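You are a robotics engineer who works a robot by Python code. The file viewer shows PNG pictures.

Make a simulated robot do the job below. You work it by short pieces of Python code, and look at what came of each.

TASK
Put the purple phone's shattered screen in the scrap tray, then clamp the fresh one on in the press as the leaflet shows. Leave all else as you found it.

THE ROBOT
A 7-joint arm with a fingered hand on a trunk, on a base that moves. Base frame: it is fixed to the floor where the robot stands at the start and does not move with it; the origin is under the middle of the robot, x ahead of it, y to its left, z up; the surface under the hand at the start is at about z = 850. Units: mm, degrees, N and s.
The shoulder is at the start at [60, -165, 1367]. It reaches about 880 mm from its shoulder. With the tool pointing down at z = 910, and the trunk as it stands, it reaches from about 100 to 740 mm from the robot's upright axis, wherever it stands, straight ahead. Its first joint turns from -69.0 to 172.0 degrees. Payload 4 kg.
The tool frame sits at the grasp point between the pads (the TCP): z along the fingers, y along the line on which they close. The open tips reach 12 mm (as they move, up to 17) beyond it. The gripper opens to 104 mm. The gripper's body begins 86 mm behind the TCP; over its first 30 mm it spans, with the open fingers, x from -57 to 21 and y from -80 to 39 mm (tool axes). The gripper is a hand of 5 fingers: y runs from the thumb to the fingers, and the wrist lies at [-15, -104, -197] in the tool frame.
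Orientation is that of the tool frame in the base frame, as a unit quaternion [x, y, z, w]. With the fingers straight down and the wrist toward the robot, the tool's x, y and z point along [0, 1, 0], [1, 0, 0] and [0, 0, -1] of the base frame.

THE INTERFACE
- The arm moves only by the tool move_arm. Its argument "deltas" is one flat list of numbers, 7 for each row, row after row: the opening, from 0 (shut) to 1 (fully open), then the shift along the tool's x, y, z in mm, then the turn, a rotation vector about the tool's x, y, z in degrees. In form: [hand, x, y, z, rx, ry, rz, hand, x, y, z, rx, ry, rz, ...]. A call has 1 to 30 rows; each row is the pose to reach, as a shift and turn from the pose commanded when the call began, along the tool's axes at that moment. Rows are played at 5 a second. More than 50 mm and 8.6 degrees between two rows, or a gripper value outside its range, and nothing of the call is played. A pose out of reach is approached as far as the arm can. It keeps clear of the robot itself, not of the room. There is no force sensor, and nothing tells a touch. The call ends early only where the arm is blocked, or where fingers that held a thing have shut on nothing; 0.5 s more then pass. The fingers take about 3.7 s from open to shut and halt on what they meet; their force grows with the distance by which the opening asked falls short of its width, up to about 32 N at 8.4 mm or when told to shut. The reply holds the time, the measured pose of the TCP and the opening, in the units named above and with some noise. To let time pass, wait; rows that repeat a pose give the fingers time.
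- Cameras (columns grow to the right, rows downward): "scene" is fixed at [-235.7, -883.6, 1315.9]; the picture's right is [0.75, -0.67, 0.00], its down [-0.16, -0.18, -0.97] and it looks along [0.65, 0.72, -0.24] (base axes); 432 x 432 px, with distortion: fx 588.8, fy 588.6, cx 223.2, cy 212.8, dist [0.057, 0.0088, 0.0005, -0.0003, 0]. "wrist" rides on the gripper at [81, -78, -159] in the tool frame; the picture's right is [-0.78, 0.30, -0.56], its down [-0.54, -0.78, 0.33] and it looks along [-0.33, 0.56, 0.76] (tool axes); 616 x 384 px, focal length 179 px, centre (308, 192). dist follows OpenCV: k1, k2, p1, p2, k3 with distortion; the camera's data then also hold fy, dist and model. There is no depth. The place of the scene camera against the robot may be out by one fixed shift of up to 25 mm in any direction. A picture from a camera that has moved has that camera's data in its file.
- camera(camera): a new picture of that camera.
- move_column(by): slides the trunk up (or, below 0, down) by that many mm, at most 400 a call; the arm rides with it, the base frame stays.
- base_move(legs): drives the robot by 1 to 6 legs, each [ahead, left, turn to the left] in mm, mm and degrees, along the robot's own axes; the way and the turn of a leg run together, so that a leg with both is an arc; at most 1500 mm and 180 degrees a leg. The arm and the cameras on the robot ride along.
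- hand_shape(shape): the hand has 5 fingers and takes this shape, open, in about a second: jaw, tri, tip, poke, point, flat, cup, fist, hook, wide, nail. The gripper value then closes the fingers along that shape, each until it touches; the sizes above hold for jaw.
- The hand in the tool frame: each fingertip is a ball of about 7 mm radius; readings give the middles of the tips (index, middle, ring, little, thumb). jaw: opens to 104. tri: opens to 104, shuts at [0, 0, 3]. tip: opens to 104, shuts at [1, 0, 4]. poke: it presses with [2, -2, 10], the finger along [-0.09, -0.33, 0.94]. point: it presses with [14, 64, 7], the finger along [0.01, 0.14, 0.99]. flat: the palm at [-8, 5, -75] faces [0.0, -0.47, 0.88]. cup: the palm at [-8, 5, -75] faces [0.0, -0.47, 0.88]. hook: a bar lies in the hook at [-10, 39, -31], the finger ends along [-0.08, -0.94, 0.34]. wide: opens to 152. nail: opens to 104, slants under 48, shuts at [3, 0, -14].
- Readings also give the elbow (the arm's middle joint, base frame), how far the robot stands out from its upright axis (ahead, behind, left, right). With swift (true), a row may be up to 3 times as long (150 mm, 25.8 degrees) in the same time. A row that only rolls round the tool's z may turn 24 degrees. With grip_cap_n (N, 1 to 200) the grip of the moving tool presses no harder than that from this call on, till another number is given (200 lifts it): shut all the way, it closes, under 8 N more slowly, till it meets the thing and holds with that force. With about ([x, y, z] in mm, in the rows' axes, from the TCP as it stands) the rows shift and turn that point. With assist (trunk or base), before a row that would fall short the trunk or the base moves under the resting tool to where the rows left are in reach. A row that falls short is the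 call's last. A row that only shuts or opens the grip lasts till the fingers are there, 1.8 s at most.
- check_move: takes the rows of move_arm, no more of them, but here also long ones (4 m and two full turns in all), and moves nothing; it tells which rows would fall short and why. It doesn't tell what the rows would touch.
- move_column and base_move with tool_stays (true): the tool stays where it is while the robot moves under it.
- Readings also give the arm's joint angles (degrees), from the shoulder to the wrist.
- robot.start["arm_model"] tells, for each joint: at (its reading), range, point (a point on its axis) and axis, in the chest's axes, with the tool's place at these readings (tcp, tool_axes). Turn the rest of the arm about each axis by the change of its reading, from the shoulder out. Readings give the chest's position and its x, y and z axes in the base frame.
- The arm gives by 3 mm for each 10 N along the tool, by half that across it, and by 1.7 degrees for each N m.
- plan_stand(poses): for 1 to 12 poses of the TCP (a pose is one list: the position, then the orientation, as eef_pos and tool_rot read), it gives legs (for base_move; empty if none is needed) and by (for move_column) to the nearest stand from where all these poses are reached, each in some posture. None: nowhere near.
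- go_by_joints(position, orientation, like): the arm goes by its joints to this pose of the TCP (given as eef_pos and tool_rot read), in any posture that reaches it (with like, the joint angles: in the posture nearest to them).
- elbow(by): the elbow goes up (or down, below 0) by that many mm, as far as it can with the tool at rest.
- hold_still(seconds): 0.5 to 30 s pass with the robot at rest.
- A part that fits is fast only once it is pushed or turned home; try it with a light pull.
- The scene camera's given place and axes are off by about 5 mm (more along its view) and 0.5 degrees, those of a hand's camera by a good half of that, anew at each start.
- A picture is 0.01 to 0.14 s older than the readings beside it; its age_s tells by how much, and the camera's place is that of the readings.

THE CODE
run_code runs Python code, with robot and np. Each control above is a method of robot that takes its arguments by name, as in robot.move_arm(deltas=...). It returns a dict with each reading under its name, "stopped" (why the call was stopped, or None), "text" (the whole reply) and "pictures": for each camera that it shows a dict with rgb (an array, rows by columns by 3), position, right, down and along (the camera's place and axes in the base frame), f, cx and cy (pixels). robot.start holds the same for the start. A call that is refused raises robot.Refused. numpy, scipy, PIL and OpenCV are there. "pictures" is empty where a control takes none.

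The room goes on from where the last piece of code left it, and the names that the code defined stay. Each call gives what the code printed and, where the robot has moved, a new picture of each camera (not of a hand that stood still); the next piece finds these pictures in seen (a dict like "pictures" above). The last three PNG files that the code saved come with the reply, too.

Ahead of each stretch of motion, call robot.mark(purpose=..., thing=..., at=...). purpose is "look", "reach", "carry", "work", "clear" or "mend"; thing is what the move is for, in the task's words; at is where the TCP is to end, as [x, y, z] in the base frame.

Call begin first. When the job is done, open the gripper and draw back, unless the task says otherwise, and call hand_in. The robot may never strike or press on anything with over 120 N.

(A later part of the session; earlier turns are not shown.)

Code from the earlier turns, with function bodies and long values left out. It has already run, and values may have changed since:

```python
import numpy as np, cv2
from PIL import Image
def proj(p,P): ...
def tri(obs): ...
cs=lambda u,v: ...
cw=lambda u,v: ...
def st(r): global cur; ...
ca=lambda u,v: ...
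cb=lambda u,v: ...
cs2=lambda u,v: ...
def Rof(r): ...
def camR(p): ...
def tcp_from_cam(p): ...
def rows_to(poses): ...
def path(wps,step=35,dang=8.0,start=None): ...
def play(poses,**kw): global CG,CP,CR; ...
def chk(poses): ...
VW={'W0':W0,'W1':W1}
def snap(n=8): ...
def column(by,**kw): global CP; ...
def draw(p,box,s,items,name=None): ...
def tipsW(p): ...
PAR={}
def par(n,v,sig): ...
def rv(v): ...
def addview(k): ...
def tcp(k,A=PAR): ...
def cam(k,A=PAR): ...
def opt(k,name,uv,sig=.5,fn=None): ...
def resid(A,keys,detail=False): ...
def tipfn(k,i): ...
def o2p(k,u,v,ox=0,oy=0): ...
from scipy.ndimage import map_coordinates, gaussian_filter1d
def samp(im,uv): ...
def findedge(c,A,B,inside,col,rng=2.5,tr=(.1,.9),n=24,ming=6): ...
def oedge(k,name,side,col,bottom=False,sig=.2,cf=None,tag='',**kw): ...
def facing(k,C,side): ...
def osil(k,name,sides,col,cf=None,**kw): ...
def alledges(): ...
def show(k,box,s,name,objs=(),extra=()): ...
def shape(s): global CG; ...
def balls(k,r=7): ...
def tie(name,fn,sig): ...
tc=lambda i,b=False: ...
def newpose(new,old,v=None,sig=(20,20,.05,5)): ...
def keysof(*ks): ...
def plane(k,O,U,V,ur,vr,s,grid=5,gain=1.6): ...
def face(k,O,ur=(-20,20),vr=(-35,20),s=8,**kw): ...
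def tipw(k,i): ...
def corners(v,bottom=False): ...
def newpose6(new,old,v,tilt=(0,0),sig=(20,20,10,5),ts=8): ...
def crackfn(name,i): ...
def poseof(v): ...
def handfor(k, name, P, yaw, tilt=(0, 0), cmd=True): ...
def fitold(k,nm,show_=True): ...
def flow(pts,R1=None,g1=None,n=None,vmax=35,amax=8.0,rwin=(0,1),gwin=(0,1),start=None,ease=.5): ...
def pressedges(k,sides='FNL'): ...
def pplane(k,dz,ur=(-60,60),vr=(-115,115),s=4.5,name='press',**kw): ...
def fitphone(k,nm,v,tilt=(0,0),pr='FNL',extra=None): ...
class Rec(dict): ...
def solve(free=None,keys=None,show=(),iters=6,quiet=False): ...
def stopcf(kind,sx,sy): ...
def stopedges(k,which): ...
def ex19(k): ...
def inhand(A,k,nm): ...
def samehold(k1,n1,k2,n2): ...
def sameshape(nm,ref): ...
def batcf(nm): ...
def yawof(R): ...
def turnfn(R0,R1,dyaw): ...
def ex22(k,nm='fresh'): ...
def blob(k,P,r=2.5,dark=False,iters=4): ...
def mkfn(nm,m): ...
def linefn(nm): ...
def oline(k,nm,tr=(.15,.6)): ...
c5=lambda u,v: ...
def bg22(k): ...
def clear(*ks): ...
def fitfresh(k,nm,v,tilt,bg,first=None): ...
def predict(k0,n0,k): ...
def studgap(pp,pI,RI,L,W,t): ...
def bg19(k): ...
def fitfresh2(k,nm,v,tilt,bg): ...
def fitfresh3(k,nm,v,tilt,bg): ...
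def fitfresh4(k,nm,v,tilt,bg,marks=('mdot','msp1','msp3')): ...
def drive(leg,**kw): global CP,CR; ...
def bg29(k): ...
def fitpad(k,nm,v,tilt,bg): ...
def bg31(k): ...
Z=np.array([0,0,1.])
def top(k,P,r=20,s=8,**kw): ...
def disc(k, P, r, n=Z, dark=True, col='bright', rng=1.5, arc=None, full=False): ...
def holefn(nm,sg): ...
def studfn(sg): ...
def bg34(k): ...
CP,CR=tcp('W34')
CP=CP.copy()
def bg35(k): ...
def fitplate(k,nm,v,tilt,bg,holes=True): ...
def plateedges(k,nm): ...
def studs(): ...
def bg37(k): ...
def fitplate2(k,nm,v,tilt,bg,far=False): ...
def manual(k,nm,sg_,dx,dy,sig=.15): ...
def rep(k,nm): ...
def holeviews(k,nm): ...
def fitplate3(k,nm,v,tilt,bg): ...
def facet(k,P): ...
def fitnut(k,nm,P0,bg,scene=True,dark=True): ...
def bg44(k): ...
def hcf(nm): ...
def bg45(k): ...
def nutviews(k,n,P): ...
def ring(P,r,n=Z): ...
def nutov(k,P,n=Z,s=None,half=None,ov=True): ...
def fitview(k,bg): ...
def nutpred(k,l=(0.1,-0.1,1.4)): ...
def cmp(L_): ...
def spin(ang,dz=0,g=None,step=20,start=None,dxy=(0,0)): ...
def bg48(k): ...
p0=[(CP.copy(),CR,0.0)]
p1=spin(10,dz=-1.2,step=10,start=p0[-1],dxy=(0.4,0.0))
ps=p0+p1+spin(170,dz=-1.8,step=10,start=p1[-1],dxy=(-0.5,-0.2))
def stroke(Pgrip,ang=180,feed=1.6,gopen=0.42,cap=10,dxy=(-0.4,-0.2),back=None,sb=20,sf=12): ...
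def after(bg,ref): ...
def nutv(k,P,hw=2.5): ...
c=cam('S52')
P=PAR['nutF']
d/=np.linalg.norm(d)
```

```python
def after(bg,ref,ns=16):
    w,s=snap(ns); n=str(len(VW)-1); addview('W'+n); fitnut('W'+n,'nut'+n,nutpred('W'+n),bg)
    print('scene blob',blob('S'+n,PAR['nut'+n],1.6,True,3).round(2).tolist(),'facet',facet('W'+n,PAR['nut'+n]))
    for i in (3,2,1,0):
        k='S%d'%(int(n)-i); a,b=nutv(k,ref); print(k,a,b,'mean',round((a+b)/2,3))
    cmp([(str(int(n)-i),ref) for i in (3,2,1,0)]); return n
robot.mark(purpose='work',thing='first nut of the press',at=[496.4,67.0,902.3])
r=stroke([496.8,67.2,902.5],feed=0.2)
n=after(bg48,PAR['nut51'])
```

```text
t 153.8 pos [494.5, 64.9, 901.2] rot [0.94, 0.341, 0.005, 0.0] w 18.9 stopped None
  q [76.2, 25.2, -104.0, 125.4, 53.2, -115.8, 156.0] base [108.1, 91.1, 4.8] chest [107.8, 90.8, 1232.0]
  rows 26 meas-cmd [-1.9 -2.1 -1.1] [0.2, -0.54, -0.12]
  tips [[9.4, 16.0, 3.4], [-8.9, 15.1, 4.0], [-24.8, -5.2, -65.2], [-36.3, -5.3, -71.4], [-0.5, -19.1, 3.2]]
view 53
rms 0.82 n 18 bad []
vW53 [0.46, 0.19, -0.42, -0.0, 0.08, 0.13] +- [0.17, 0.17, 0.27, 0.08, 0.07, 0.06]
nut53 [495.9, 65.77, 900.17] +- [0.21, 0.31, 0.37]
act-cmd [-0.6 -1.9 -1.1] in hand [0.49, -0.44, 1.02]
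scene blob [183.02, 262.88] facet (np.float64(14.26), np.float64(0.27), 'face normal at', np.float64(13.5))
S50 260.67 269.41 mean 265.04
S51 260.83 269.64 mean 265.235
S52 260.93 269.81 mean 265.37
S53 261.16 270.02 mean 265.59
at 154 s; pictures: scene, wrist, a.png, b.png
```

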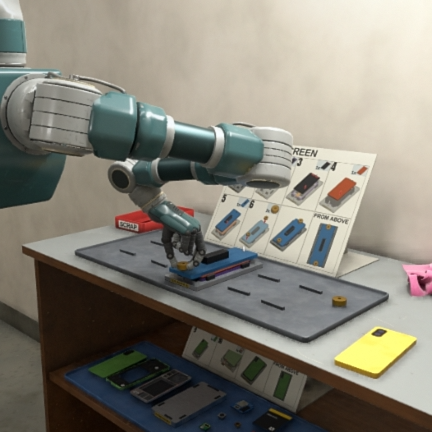

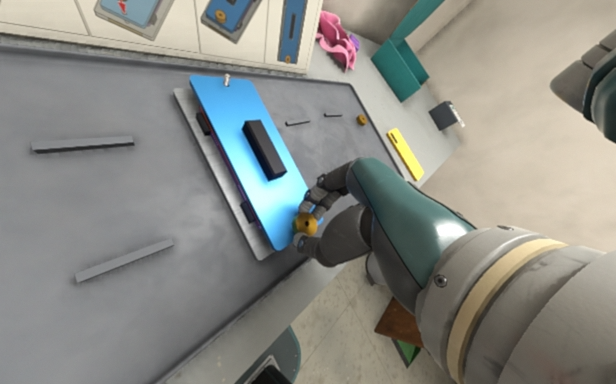

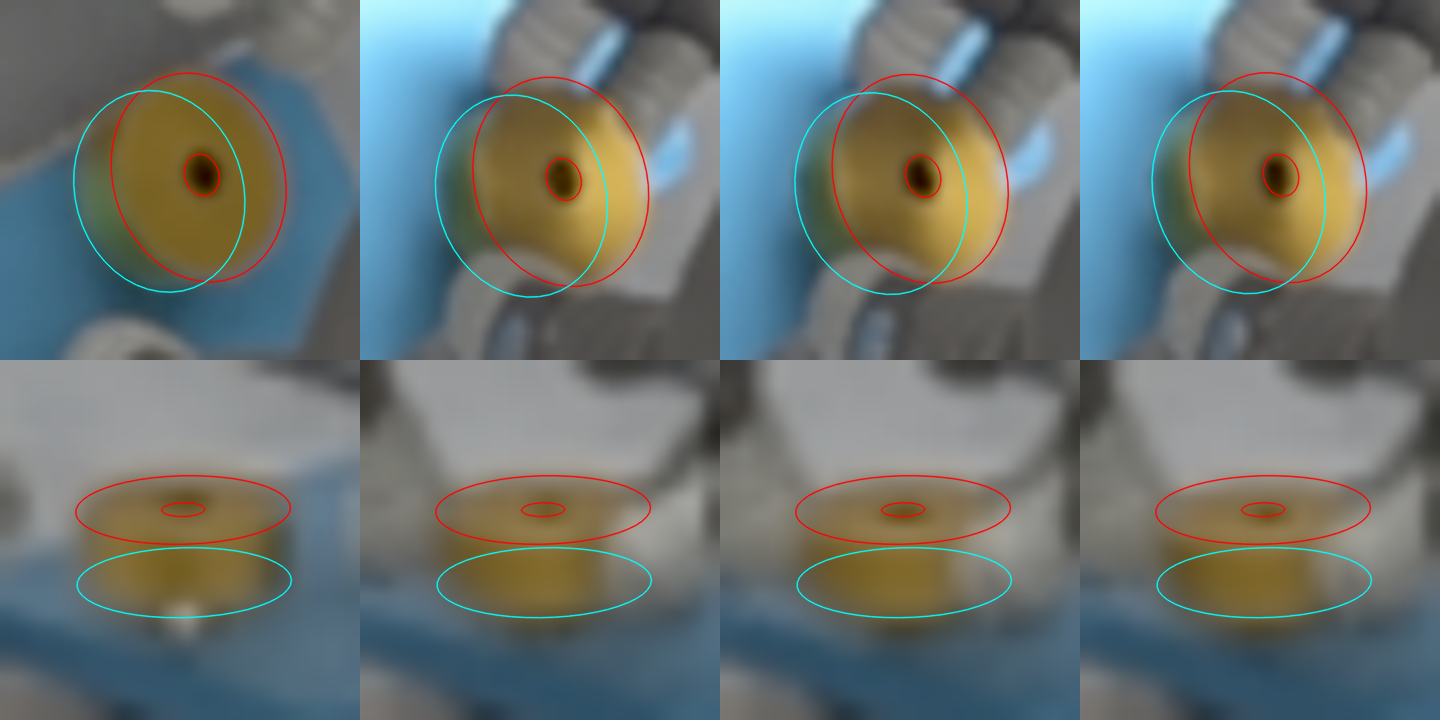

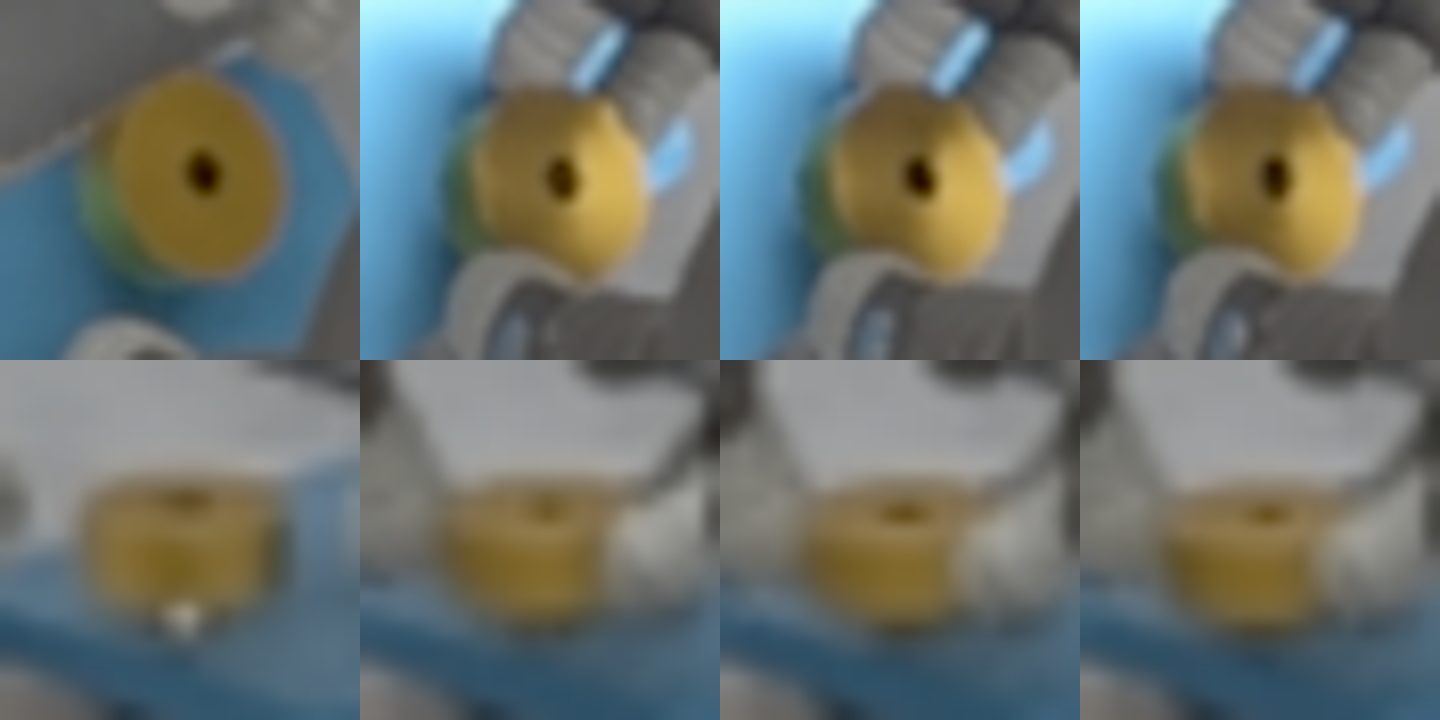

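```python
def nz(k,ref,v0=265.04,z0=901.6):
    a,b=nutv(k,ref); return z0-((a+b)/2-v0)/0.447
zN=[nz('S53',PAR['nut51'])]
def quick(bg,ns=12):
    w,s=snap(ns); n=str(len(VW)-1); addview('W'+n); return n
for i in range(4):
    z=zN[-1]
    robot.mark(purpose='work',thing='first nut of the press',at=[496.4,67.0,round(z+2.2-0.9,1)])
    r=stroke([496.8,67.2,z+2.2],feed=0.9)
    n=quick(bg48); ref=np.array([496.0,65.6,z-0.4]); zN.append(nz('S'+n,ref)); print('>>> nut top',np.round(zN,2).tolist())
    if r['stopped'] or zN[-2]-zN[-1]<0.17: break
fitnut('W'+n,'nut'+n,nutpred('W'+n),bg48); print(facet('W'+n,PAR['nut'+n]))
cmp([(str(int(n)-i),ref) for i in (3,2,1,0)])
```

```text
t 162.4 pos [495.8, 64.4, 901.9] rot [0.939, 0.344, 0.002, 0.002] w 20.0 stopped None
  q [76.5, 25.0, -104.2, 125.2, 53.4, -115.9, 155.7] base [108.1, 91.1, 4.8] chest [109.7, 90.7, 1233.0]
  rows 26 meas-cmd [-0.6 -2.6  0.2] [-0.14, -0.29, 0.24]
  tips [[9.4, 16.0, 3.4], [-8.8, 15.8, 3.8], [-24.8, -5.2, -65.2], [-37.8, -5.8, -70.6], [-0.9, -19.3, 3.0]]
view 54
>>> nut top [900.37, 899.9]
t 171.4 pos [495.4, 64.2, 901.8] rot [0.939, 0.343, 0.003, -0.002] w 20.9 stopped None
  q [76.7, 25.2, -104.5, 125.4, 53.5, -115.1, 156.2] base [108.1, 91.1, 4.8] chest [108.4, 89.4, 1233.5]
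  rows 26 meas-cmd [-1.  -2.8  0.6] [0.33, -0.24, 0.13]
  tips [[9.5, 16.5, 4.1], [-8.8, 15.8, 3.8], [-24.4, -3.7, -66.0], [-37.5, -5.0, -69.9], [0.0, -18.9, 2.3]]
view 55
>>> nut top [900.37, 899.9, 899.53]
t 180.2 pos [495.4, 64.3, 901.3] rot [0.939, 0.344, 0.007, 0.001] w 20.7 stopped None
  q [76.4, 25.1, -104.6, 125.5, 52.6, -115.5, 156.1] base [108.1, 91.1, 4.8] chest [108.3, 91.7, 1233.7]
  rows 26 meas-cmd [-1.  -2.7  0.5] [0.17, -0.79, 0.24]
  tips [[8.7, 17.4, 2.5], [-8.8, 15.8, 3.8], [-24.7, -4.7, -65.3], [-37.5, -5.0, -69.9], [-1.0, -19.1, 2.7]]
view 56
>>> nut top [900.37, 899.9, 899.53, 899.02]
t 189.3 pos [496.0, 67.0, 898.9] rot [0.94, 0.342, 0.002, -0.001] w 20.0 stopped None
  q [75.9, 25.1, -103.9, 125.0, 53.0, -115.8, 155.5] base [108.1, 91.1, 4.8] chest [106.7, 88.7, 1234.0]
  rows 26 meas-cmd [-0.4  0.  -1.4] [0.19, -0.18, -0.01]
  tips [[8.2, 16.7, 4.2], [-8.8, 15.8, 3.8], [-24.9, -3.8, -65.9], [-37.5, -5.0, -69.9], [-1.0, -19.1, 2.7]]
view 57
>>> nut top [900.37, 899.9, 899.53, 899.02, 898.46]
rms 0.96 n 18 bad [(('S57', 'nut57'), [-3.2, 0.8])]
vW57 [0.82, -0.46, 0.75, 0.01, -0.04, 0.04] +- [0.17, 0.17, 0.27, 0.08, 0.07, 0.06]
nut57 [505.51, 66.18, 898.65] +- [0.21, 0.32, 0.38]
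act-cmd [-0.1 -1.3 -0.8] in hand [7.37, 5.58, 0.88]
(np.float64(14.3), np.float64(0.49), 'face normal at', np.float64(16.0))
at 189 s; pictures: scene, wrist, a.png, b.png
```

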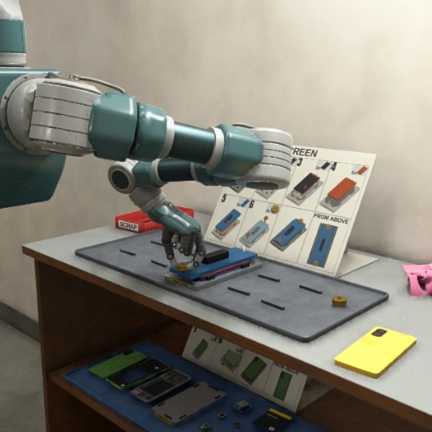

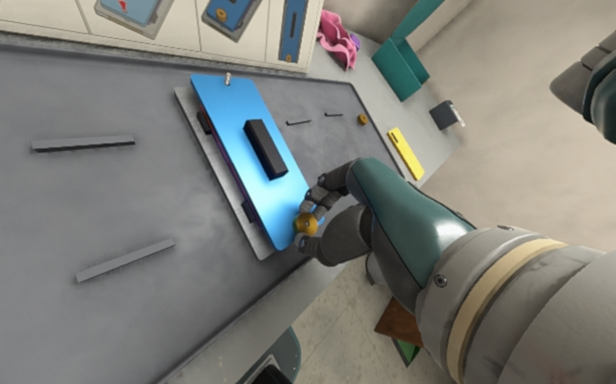

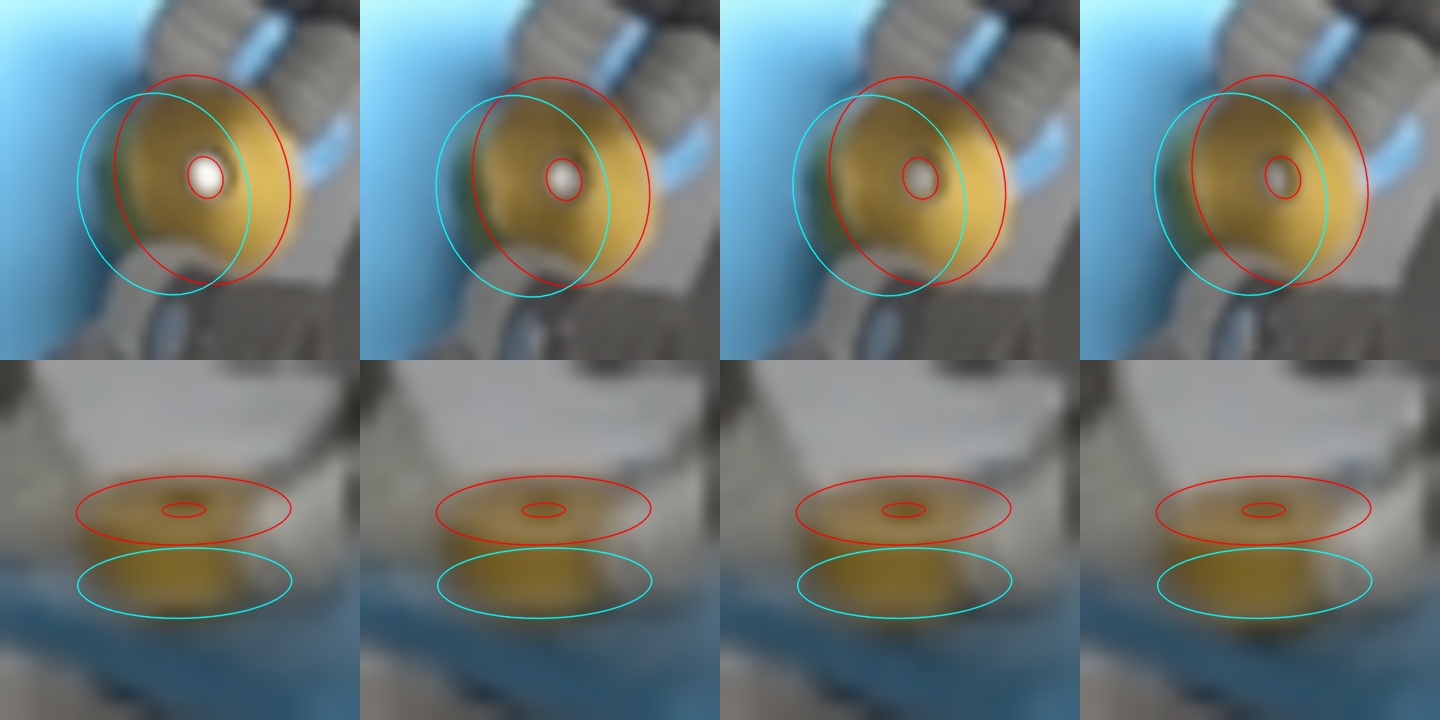

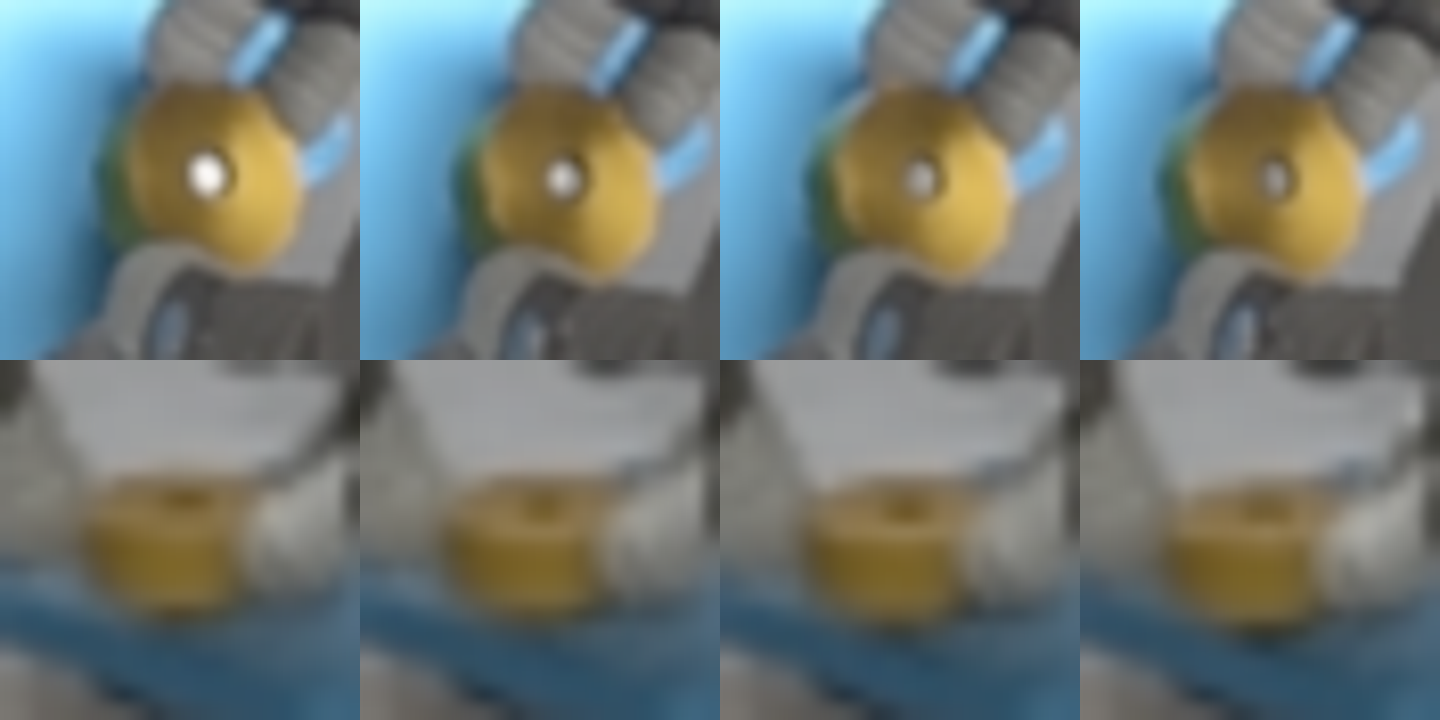

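```python
clear('W57','S57'); fitview('W57',bg48)
def farend(k):
    c=cam(k); C=corners(PAR['plate42']); im=c['rgb'].astype(float); bl=im[...,2]-im[...,0]; out=[]
    for t0,t1 in ((.03,.2),(.75,.95)):
        Ps=C[1]+np.outer(np.linspace(t0,t1,20),C[2]-C[1]); zs=np.arange(-14,-2,.05)
        uv=proj(c,Ps[:,None]+zs[None,:,None]*Z); pr=map_coordinates(bl,[uv[...,1],uv[...,0]],order=3).mean(0)
        out.append(round(float(zs[gaussian_filter1d(pr,10,order=1).argmax()]),2))
    return out
for k in ['S48','S50','S53','S55','S57']: print(k,farend(k))
z=zN[-1]
robot.mark(purpose='work',thing='first nut of the press',at=[496.4,67.0,round(z+2.2-0.9,1)])
r=stroke([496.8,67.2,z+2.2],feed=0.9)
n=quick(bg48); ref=np.array([496.0,65.6,z-0.4]); zN.append(nz('S'+n,ref)); print('>>> nut top',np.round(zN,2).tolist(),farend('S'+n))
fitview('W'+n,bg48); print(facet('W'+n,np.array([495.9,65.6,zN[-1]])))
cmp([(str(int(n)-i),ref) for i in (3,2,1,0)])
show('S'+n,(160,235,270,295),12,'c.png')
```

```text
rms 0.63 n 14 bad []
vW57 [0.74, -0.39, 0.79, 0.01, -0.06, 0.02] +- [0.17, 0.17, 0.27, 0.08, 0.07, 0.06]
tcp [496.19, 65.77, 899.53] act-cmd [-0.21, -1.23, -0.79]
S48 [-7.1, -6.7]
S50 [-7.0, -6.95]
S53 [-7.0, -6.6]
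S55 [-6.95, -6.55]
S57 [-6.9, -6.7]
t 198.0 pos [497.3, 66.6, 898.2] rot [0.939, 0.343, 0.007, 0.001] w 18.0 stopped None
  q [76.2, 25.0, -104.7, 125.1, 52.5, -115.4, 156.1] base [108.0, 91.1, 4.8] chest [106.5, 88.9, 1234.0]
  rows 26 meas-cmd [ 0.9 -0.4 -1.6] [0.17, -0.79, 0.13]
  tips [[8.7, 16.2, 4.1], [-8.8, 15.8, 3.8], [-25.4, -4.3, -65.6], [-37.5, -5.0, -69.9], [-1.0, -19.1, 2.7]]
view 58
>>> nut top [900.37, 899.9, 899.53, 899.02, 898.46, 897.85] [-5.0, -7.15]
no edge ('W58', 'handleLb')
no edge ('W58', 'plate42F')
rms 2.33 n 14 bad [(('W58', 'pressL'), [-6.4, -0.8]), (('W58', 'plate42F'), [-3.0, -2.7])]
vW58 [0.02, 0.81, -2.0, -0.03, 0.24, 0.15] +- [0.17, 0.2, 0.27, 0.08, 0.07, 0.06]
tcp [497.08, 65.97, 896.98] act-cmd [0.68, -1.03, -2.78]
(np.float64(13.75), np.float64(0.1), 'face normal at', np.float64(17.9))
at 198 s; pictures: scene, wrist, a.png, b.png, c.png
```

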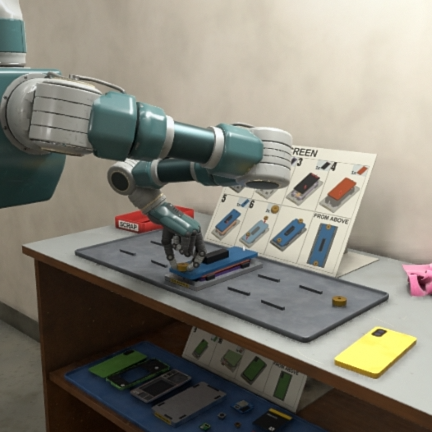

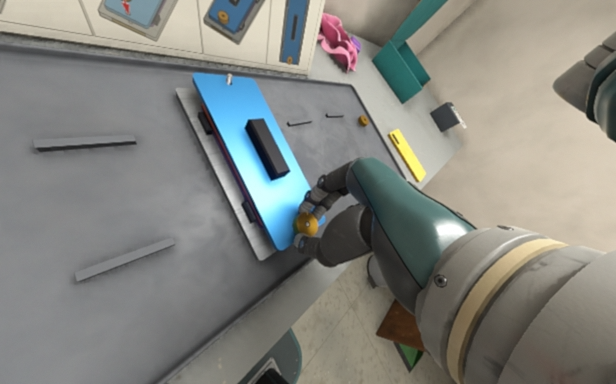

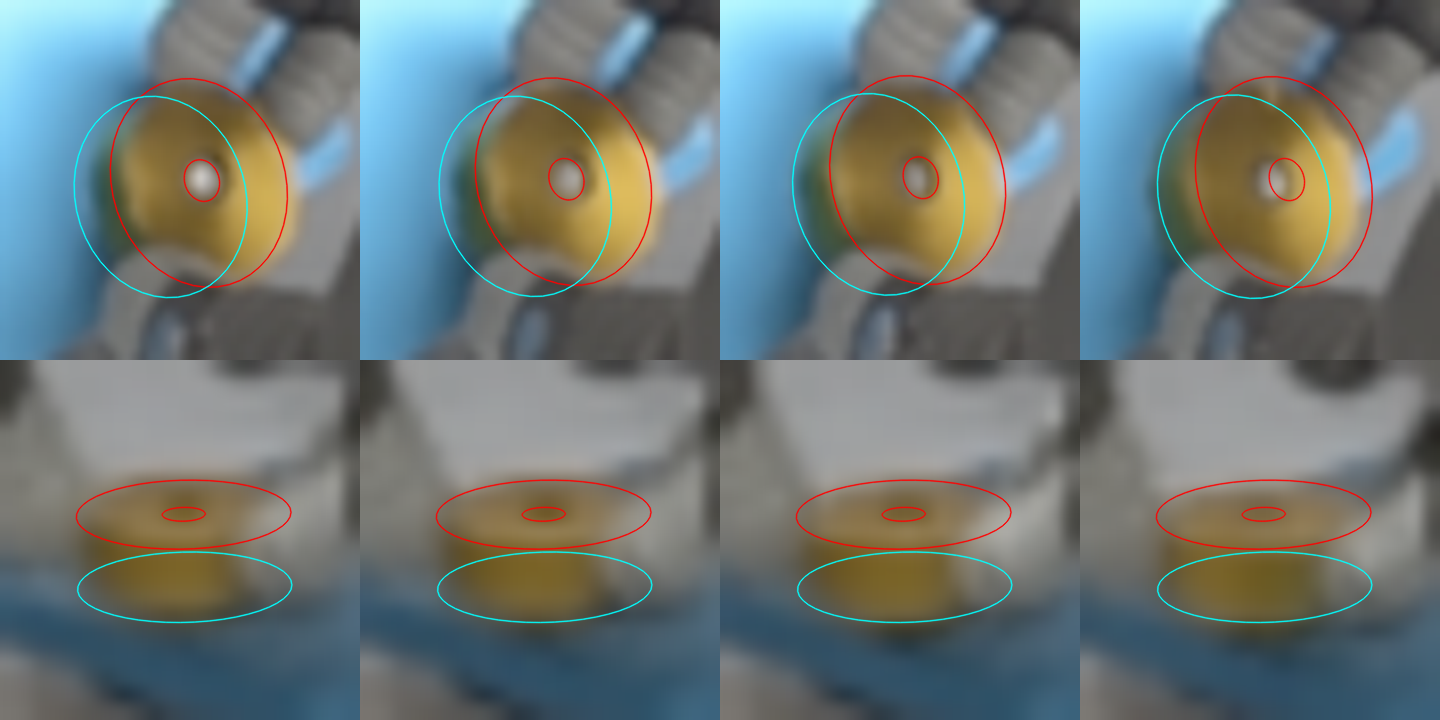

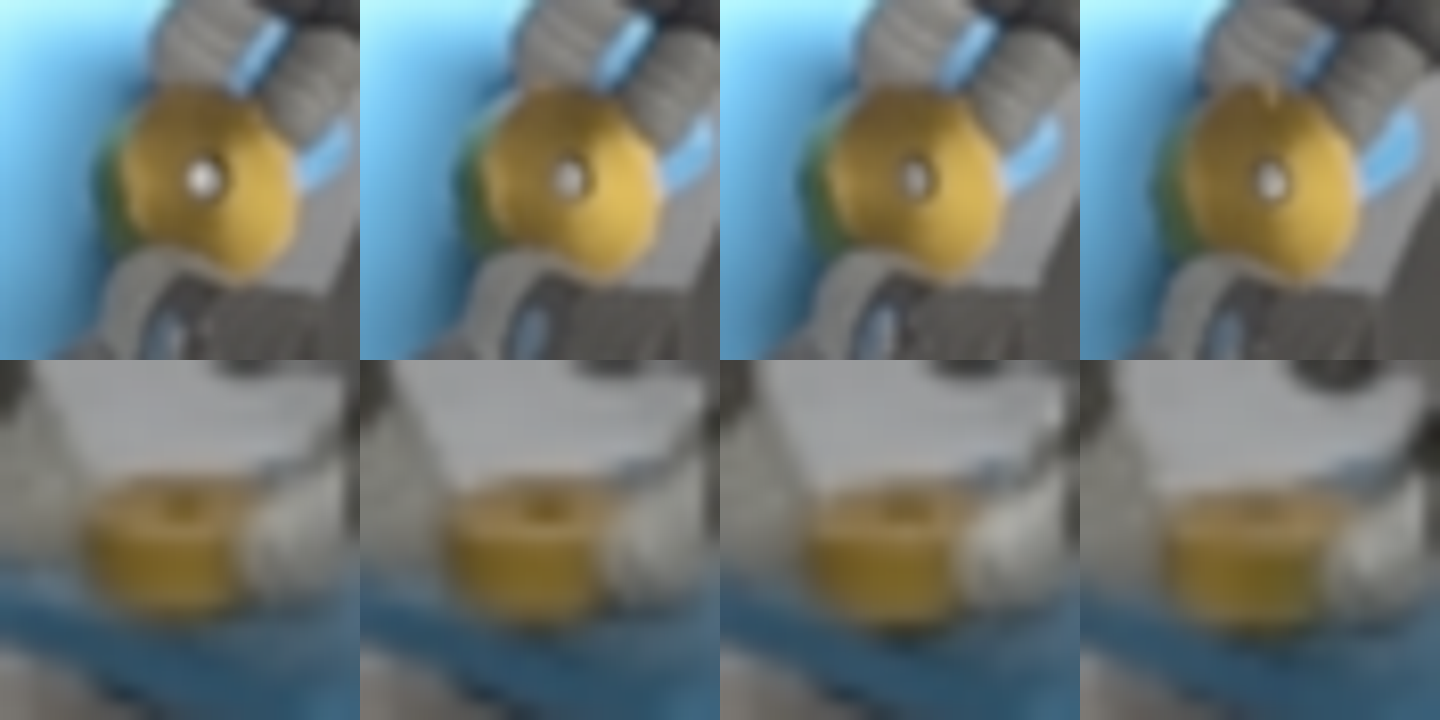

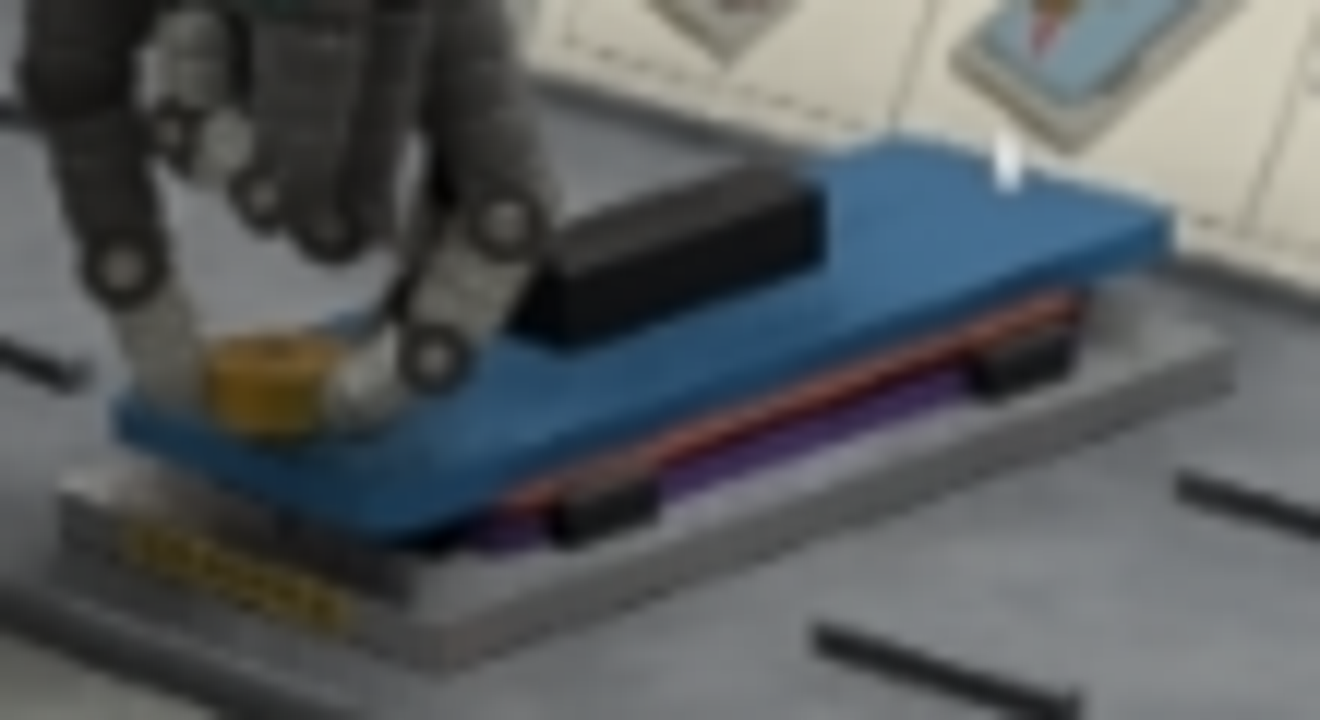

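```python
robot.mark(purpose='clear',thing='first nut of the press',at=[float(x) for x in CP.round(1)])
r=play([(CP.copy(),CR,0.42)])
n=quick(bg48,16); print(nz('S'+n,np.array([496.0,65.6,898])),farend('S'+n))
def bgp(k):
    oedge(k,'press','L','bright',sig=.2,n=40,tr=(.05,.95),rng=2.2); oedge(k,'press','N','bright',tr=(.85,.95),n=10,rng=2); stopedges(k,[('s',-1,1,'L'),('s',1,1,'L')])
clear('W58','S58')
try: fitview('W'+n,bgp)
except Exception as e: print(e)
print(facet('W'+n,np.array([495.9,65.6,898])))
nutviews('W'+n,'stipN',np.array([495.9,65.6,898]))
show('W'+n,(158,52,378,282),5,'b.png')
show('S'+n,(160,235,270,295),12,'c.png')
```

```text
t 199.7 pos [497.9, 65.6, 898.6] rot [0.94, 0.343, 0.002, 0.002] w 43.9 stopped None
  q [76.3, 24.8, -104.6, 124.8, 53.0, -115.5, 155.8] base [108.1, 91.1, 4.8] chest [107.1, 88.7, 1234.0]
  rows 1 meas-cmd [ 1.5 -1.4 -1.2] [-0.14, -0.29, 0.09]
  tips [[9.2, 29.1, 4.4], [-8.7, 28.7, 4.3], [-25.1, -5.9, -56.0], [-37.4, -8.3, -63.2], [-0.5, -29.7, 2.6]]
view 59
897.8639821029083 [-3.35, -6.95]
rms 0.62 n 8 bad []
vW59 [-0.53, 0.18, -0.03, 0.0, 0.03, 0.08] +- [0.17, 0.2, 0.42, 0.08, 0.08, 0.06]
tcp [497.17, 65.3, 898.59] act-cmd [0.77, -1.7, -1.16]
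(np.float64(14.12), np.float64(0.19), 'face normal at', np.float64(21.8))
at 200 s; pictures: scene, wrist, a.png, b.png, c.png
```

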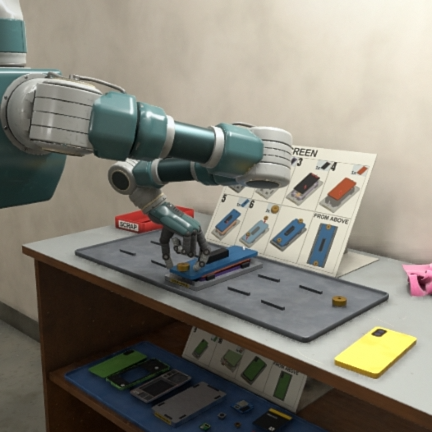

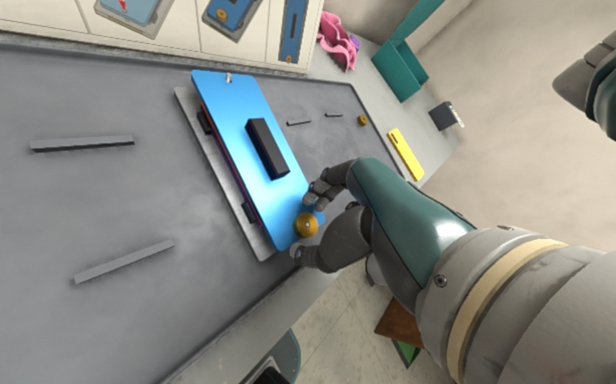

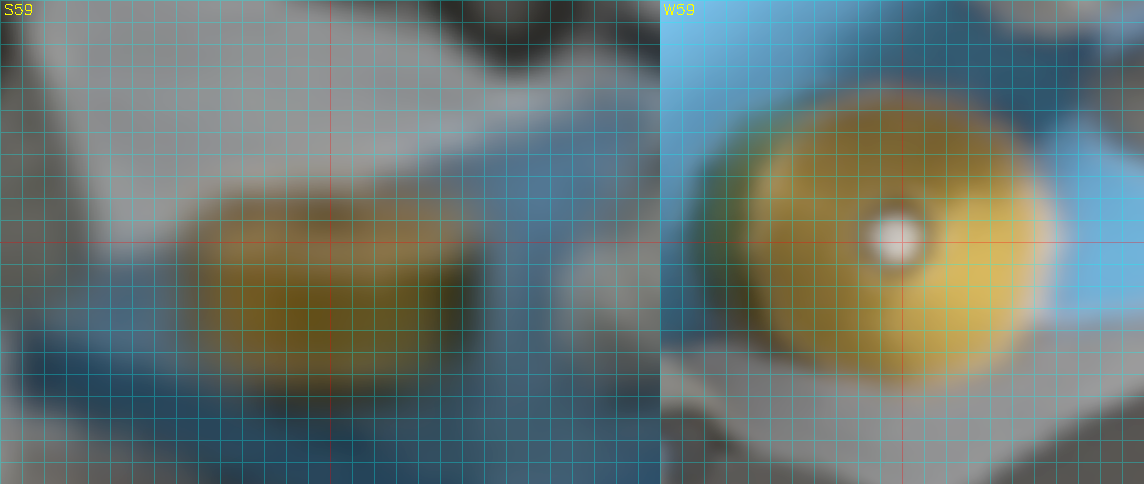

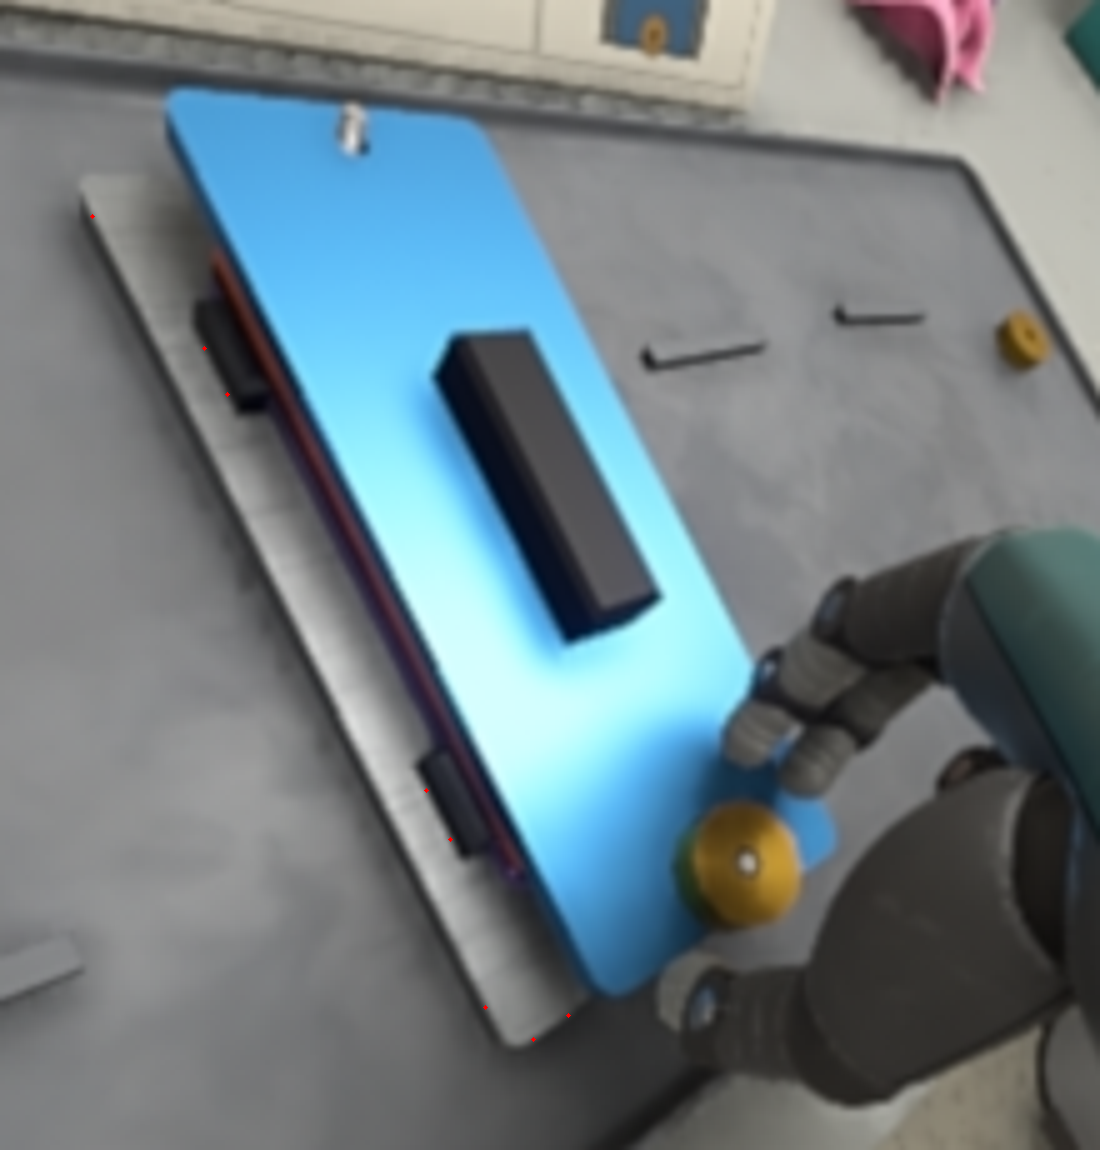

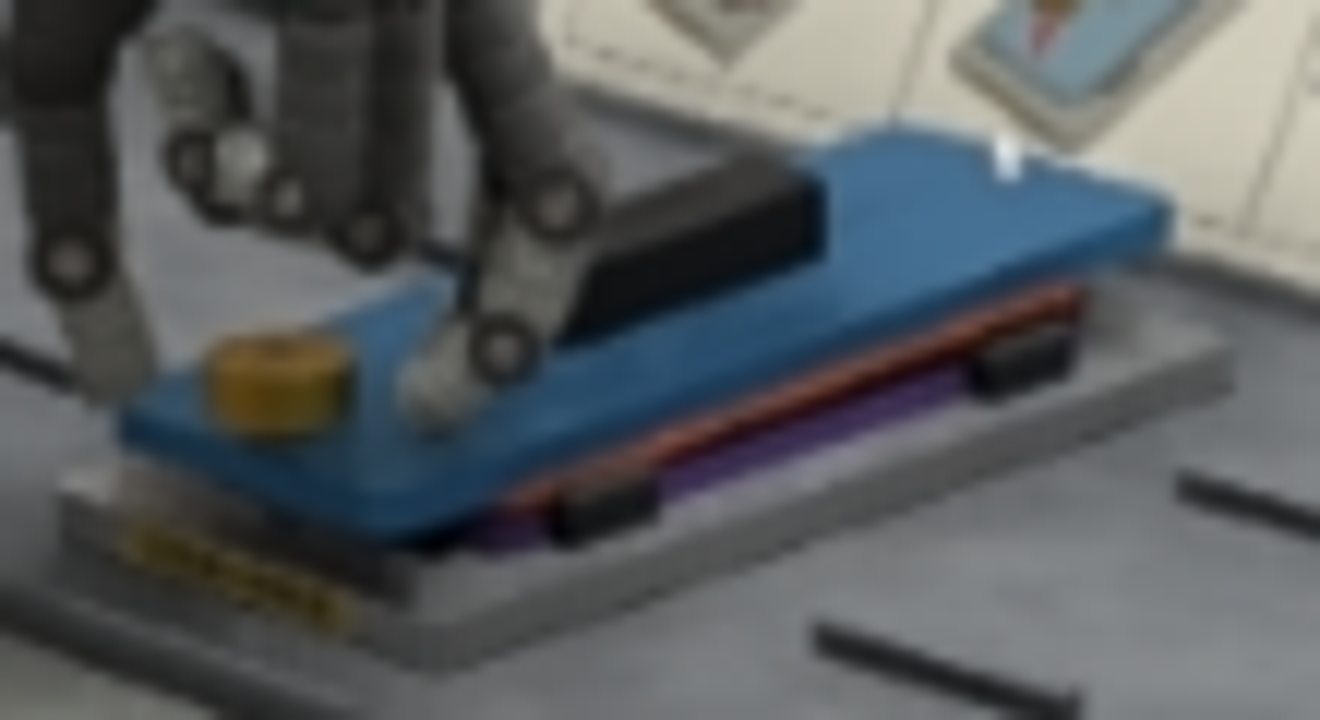

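```python
C=corners(PAR['phone21']); O=(C[1]+C[2])/2; U=(C[1]-C[2]); U[2]=0; U/=np.linalg.norm(U)
ims=[plane(k,O,U,-Z,(-115,115),(-25,22),6,grid=5,gain=1.8) for k in ['S42','S57','S58','S59']]
Image.fromarray(np.vstack(ims)).save('a.png')
O=(C[0]+C[3])/2
fitview('W58',bgp); fitview('W57',bgp)
ims=[plane(k,O,-U,-Z,(-115,115),(-25,22),6,grid=5,gain=1.8) for k in ['W53','W57','W58','W59']]
Image.fromarray(np.vstack(ims)).save('b.png')
def crop(k,box,s,g=1.0):
    im=cam(k)['rgb'][box[1]:box[3],box[0]:box[2]].astype(float); im=255*(im/255)**(1/g)
    return np.array(Image.fromarray(im.astype(np.uint8)).resize(((box[2]-box[0])*s,(box[3]-box[1])*s),Image.BICUBIC))
Image.fromarray(np.vstack([crop(k,(160,240,270,290),11,1.4) for k in ['S57','S58','S59']])).save('c.png')
```

```text
rms 1.43 n 8 bad [(('W58', 'pressL'), [-3.1, 1.9])]
vW58 [-0.56, 0.64, -0.18, 0.0, 0.08, 0.23] +- [0.17, 0.21, 0.42, 0.08, 0.08, 0.06]
tcp [496.5, 65.8, 898.8] act-cmd [0.1, -1.2, -0.96]
rms 0.61 n 8 bad []
vW57 [0.36, -0.61, 0.13, -0.01, 0.0, 0.01] +- [0.17, 0.2, 0.42, 0.08, 0.08, 0.06]
tcp [495.81, 65.55, 898.86] act-cmd [-0.59, -1.45, -1.45]
at 200 s; pictures: a.png, b.png, c.png
```

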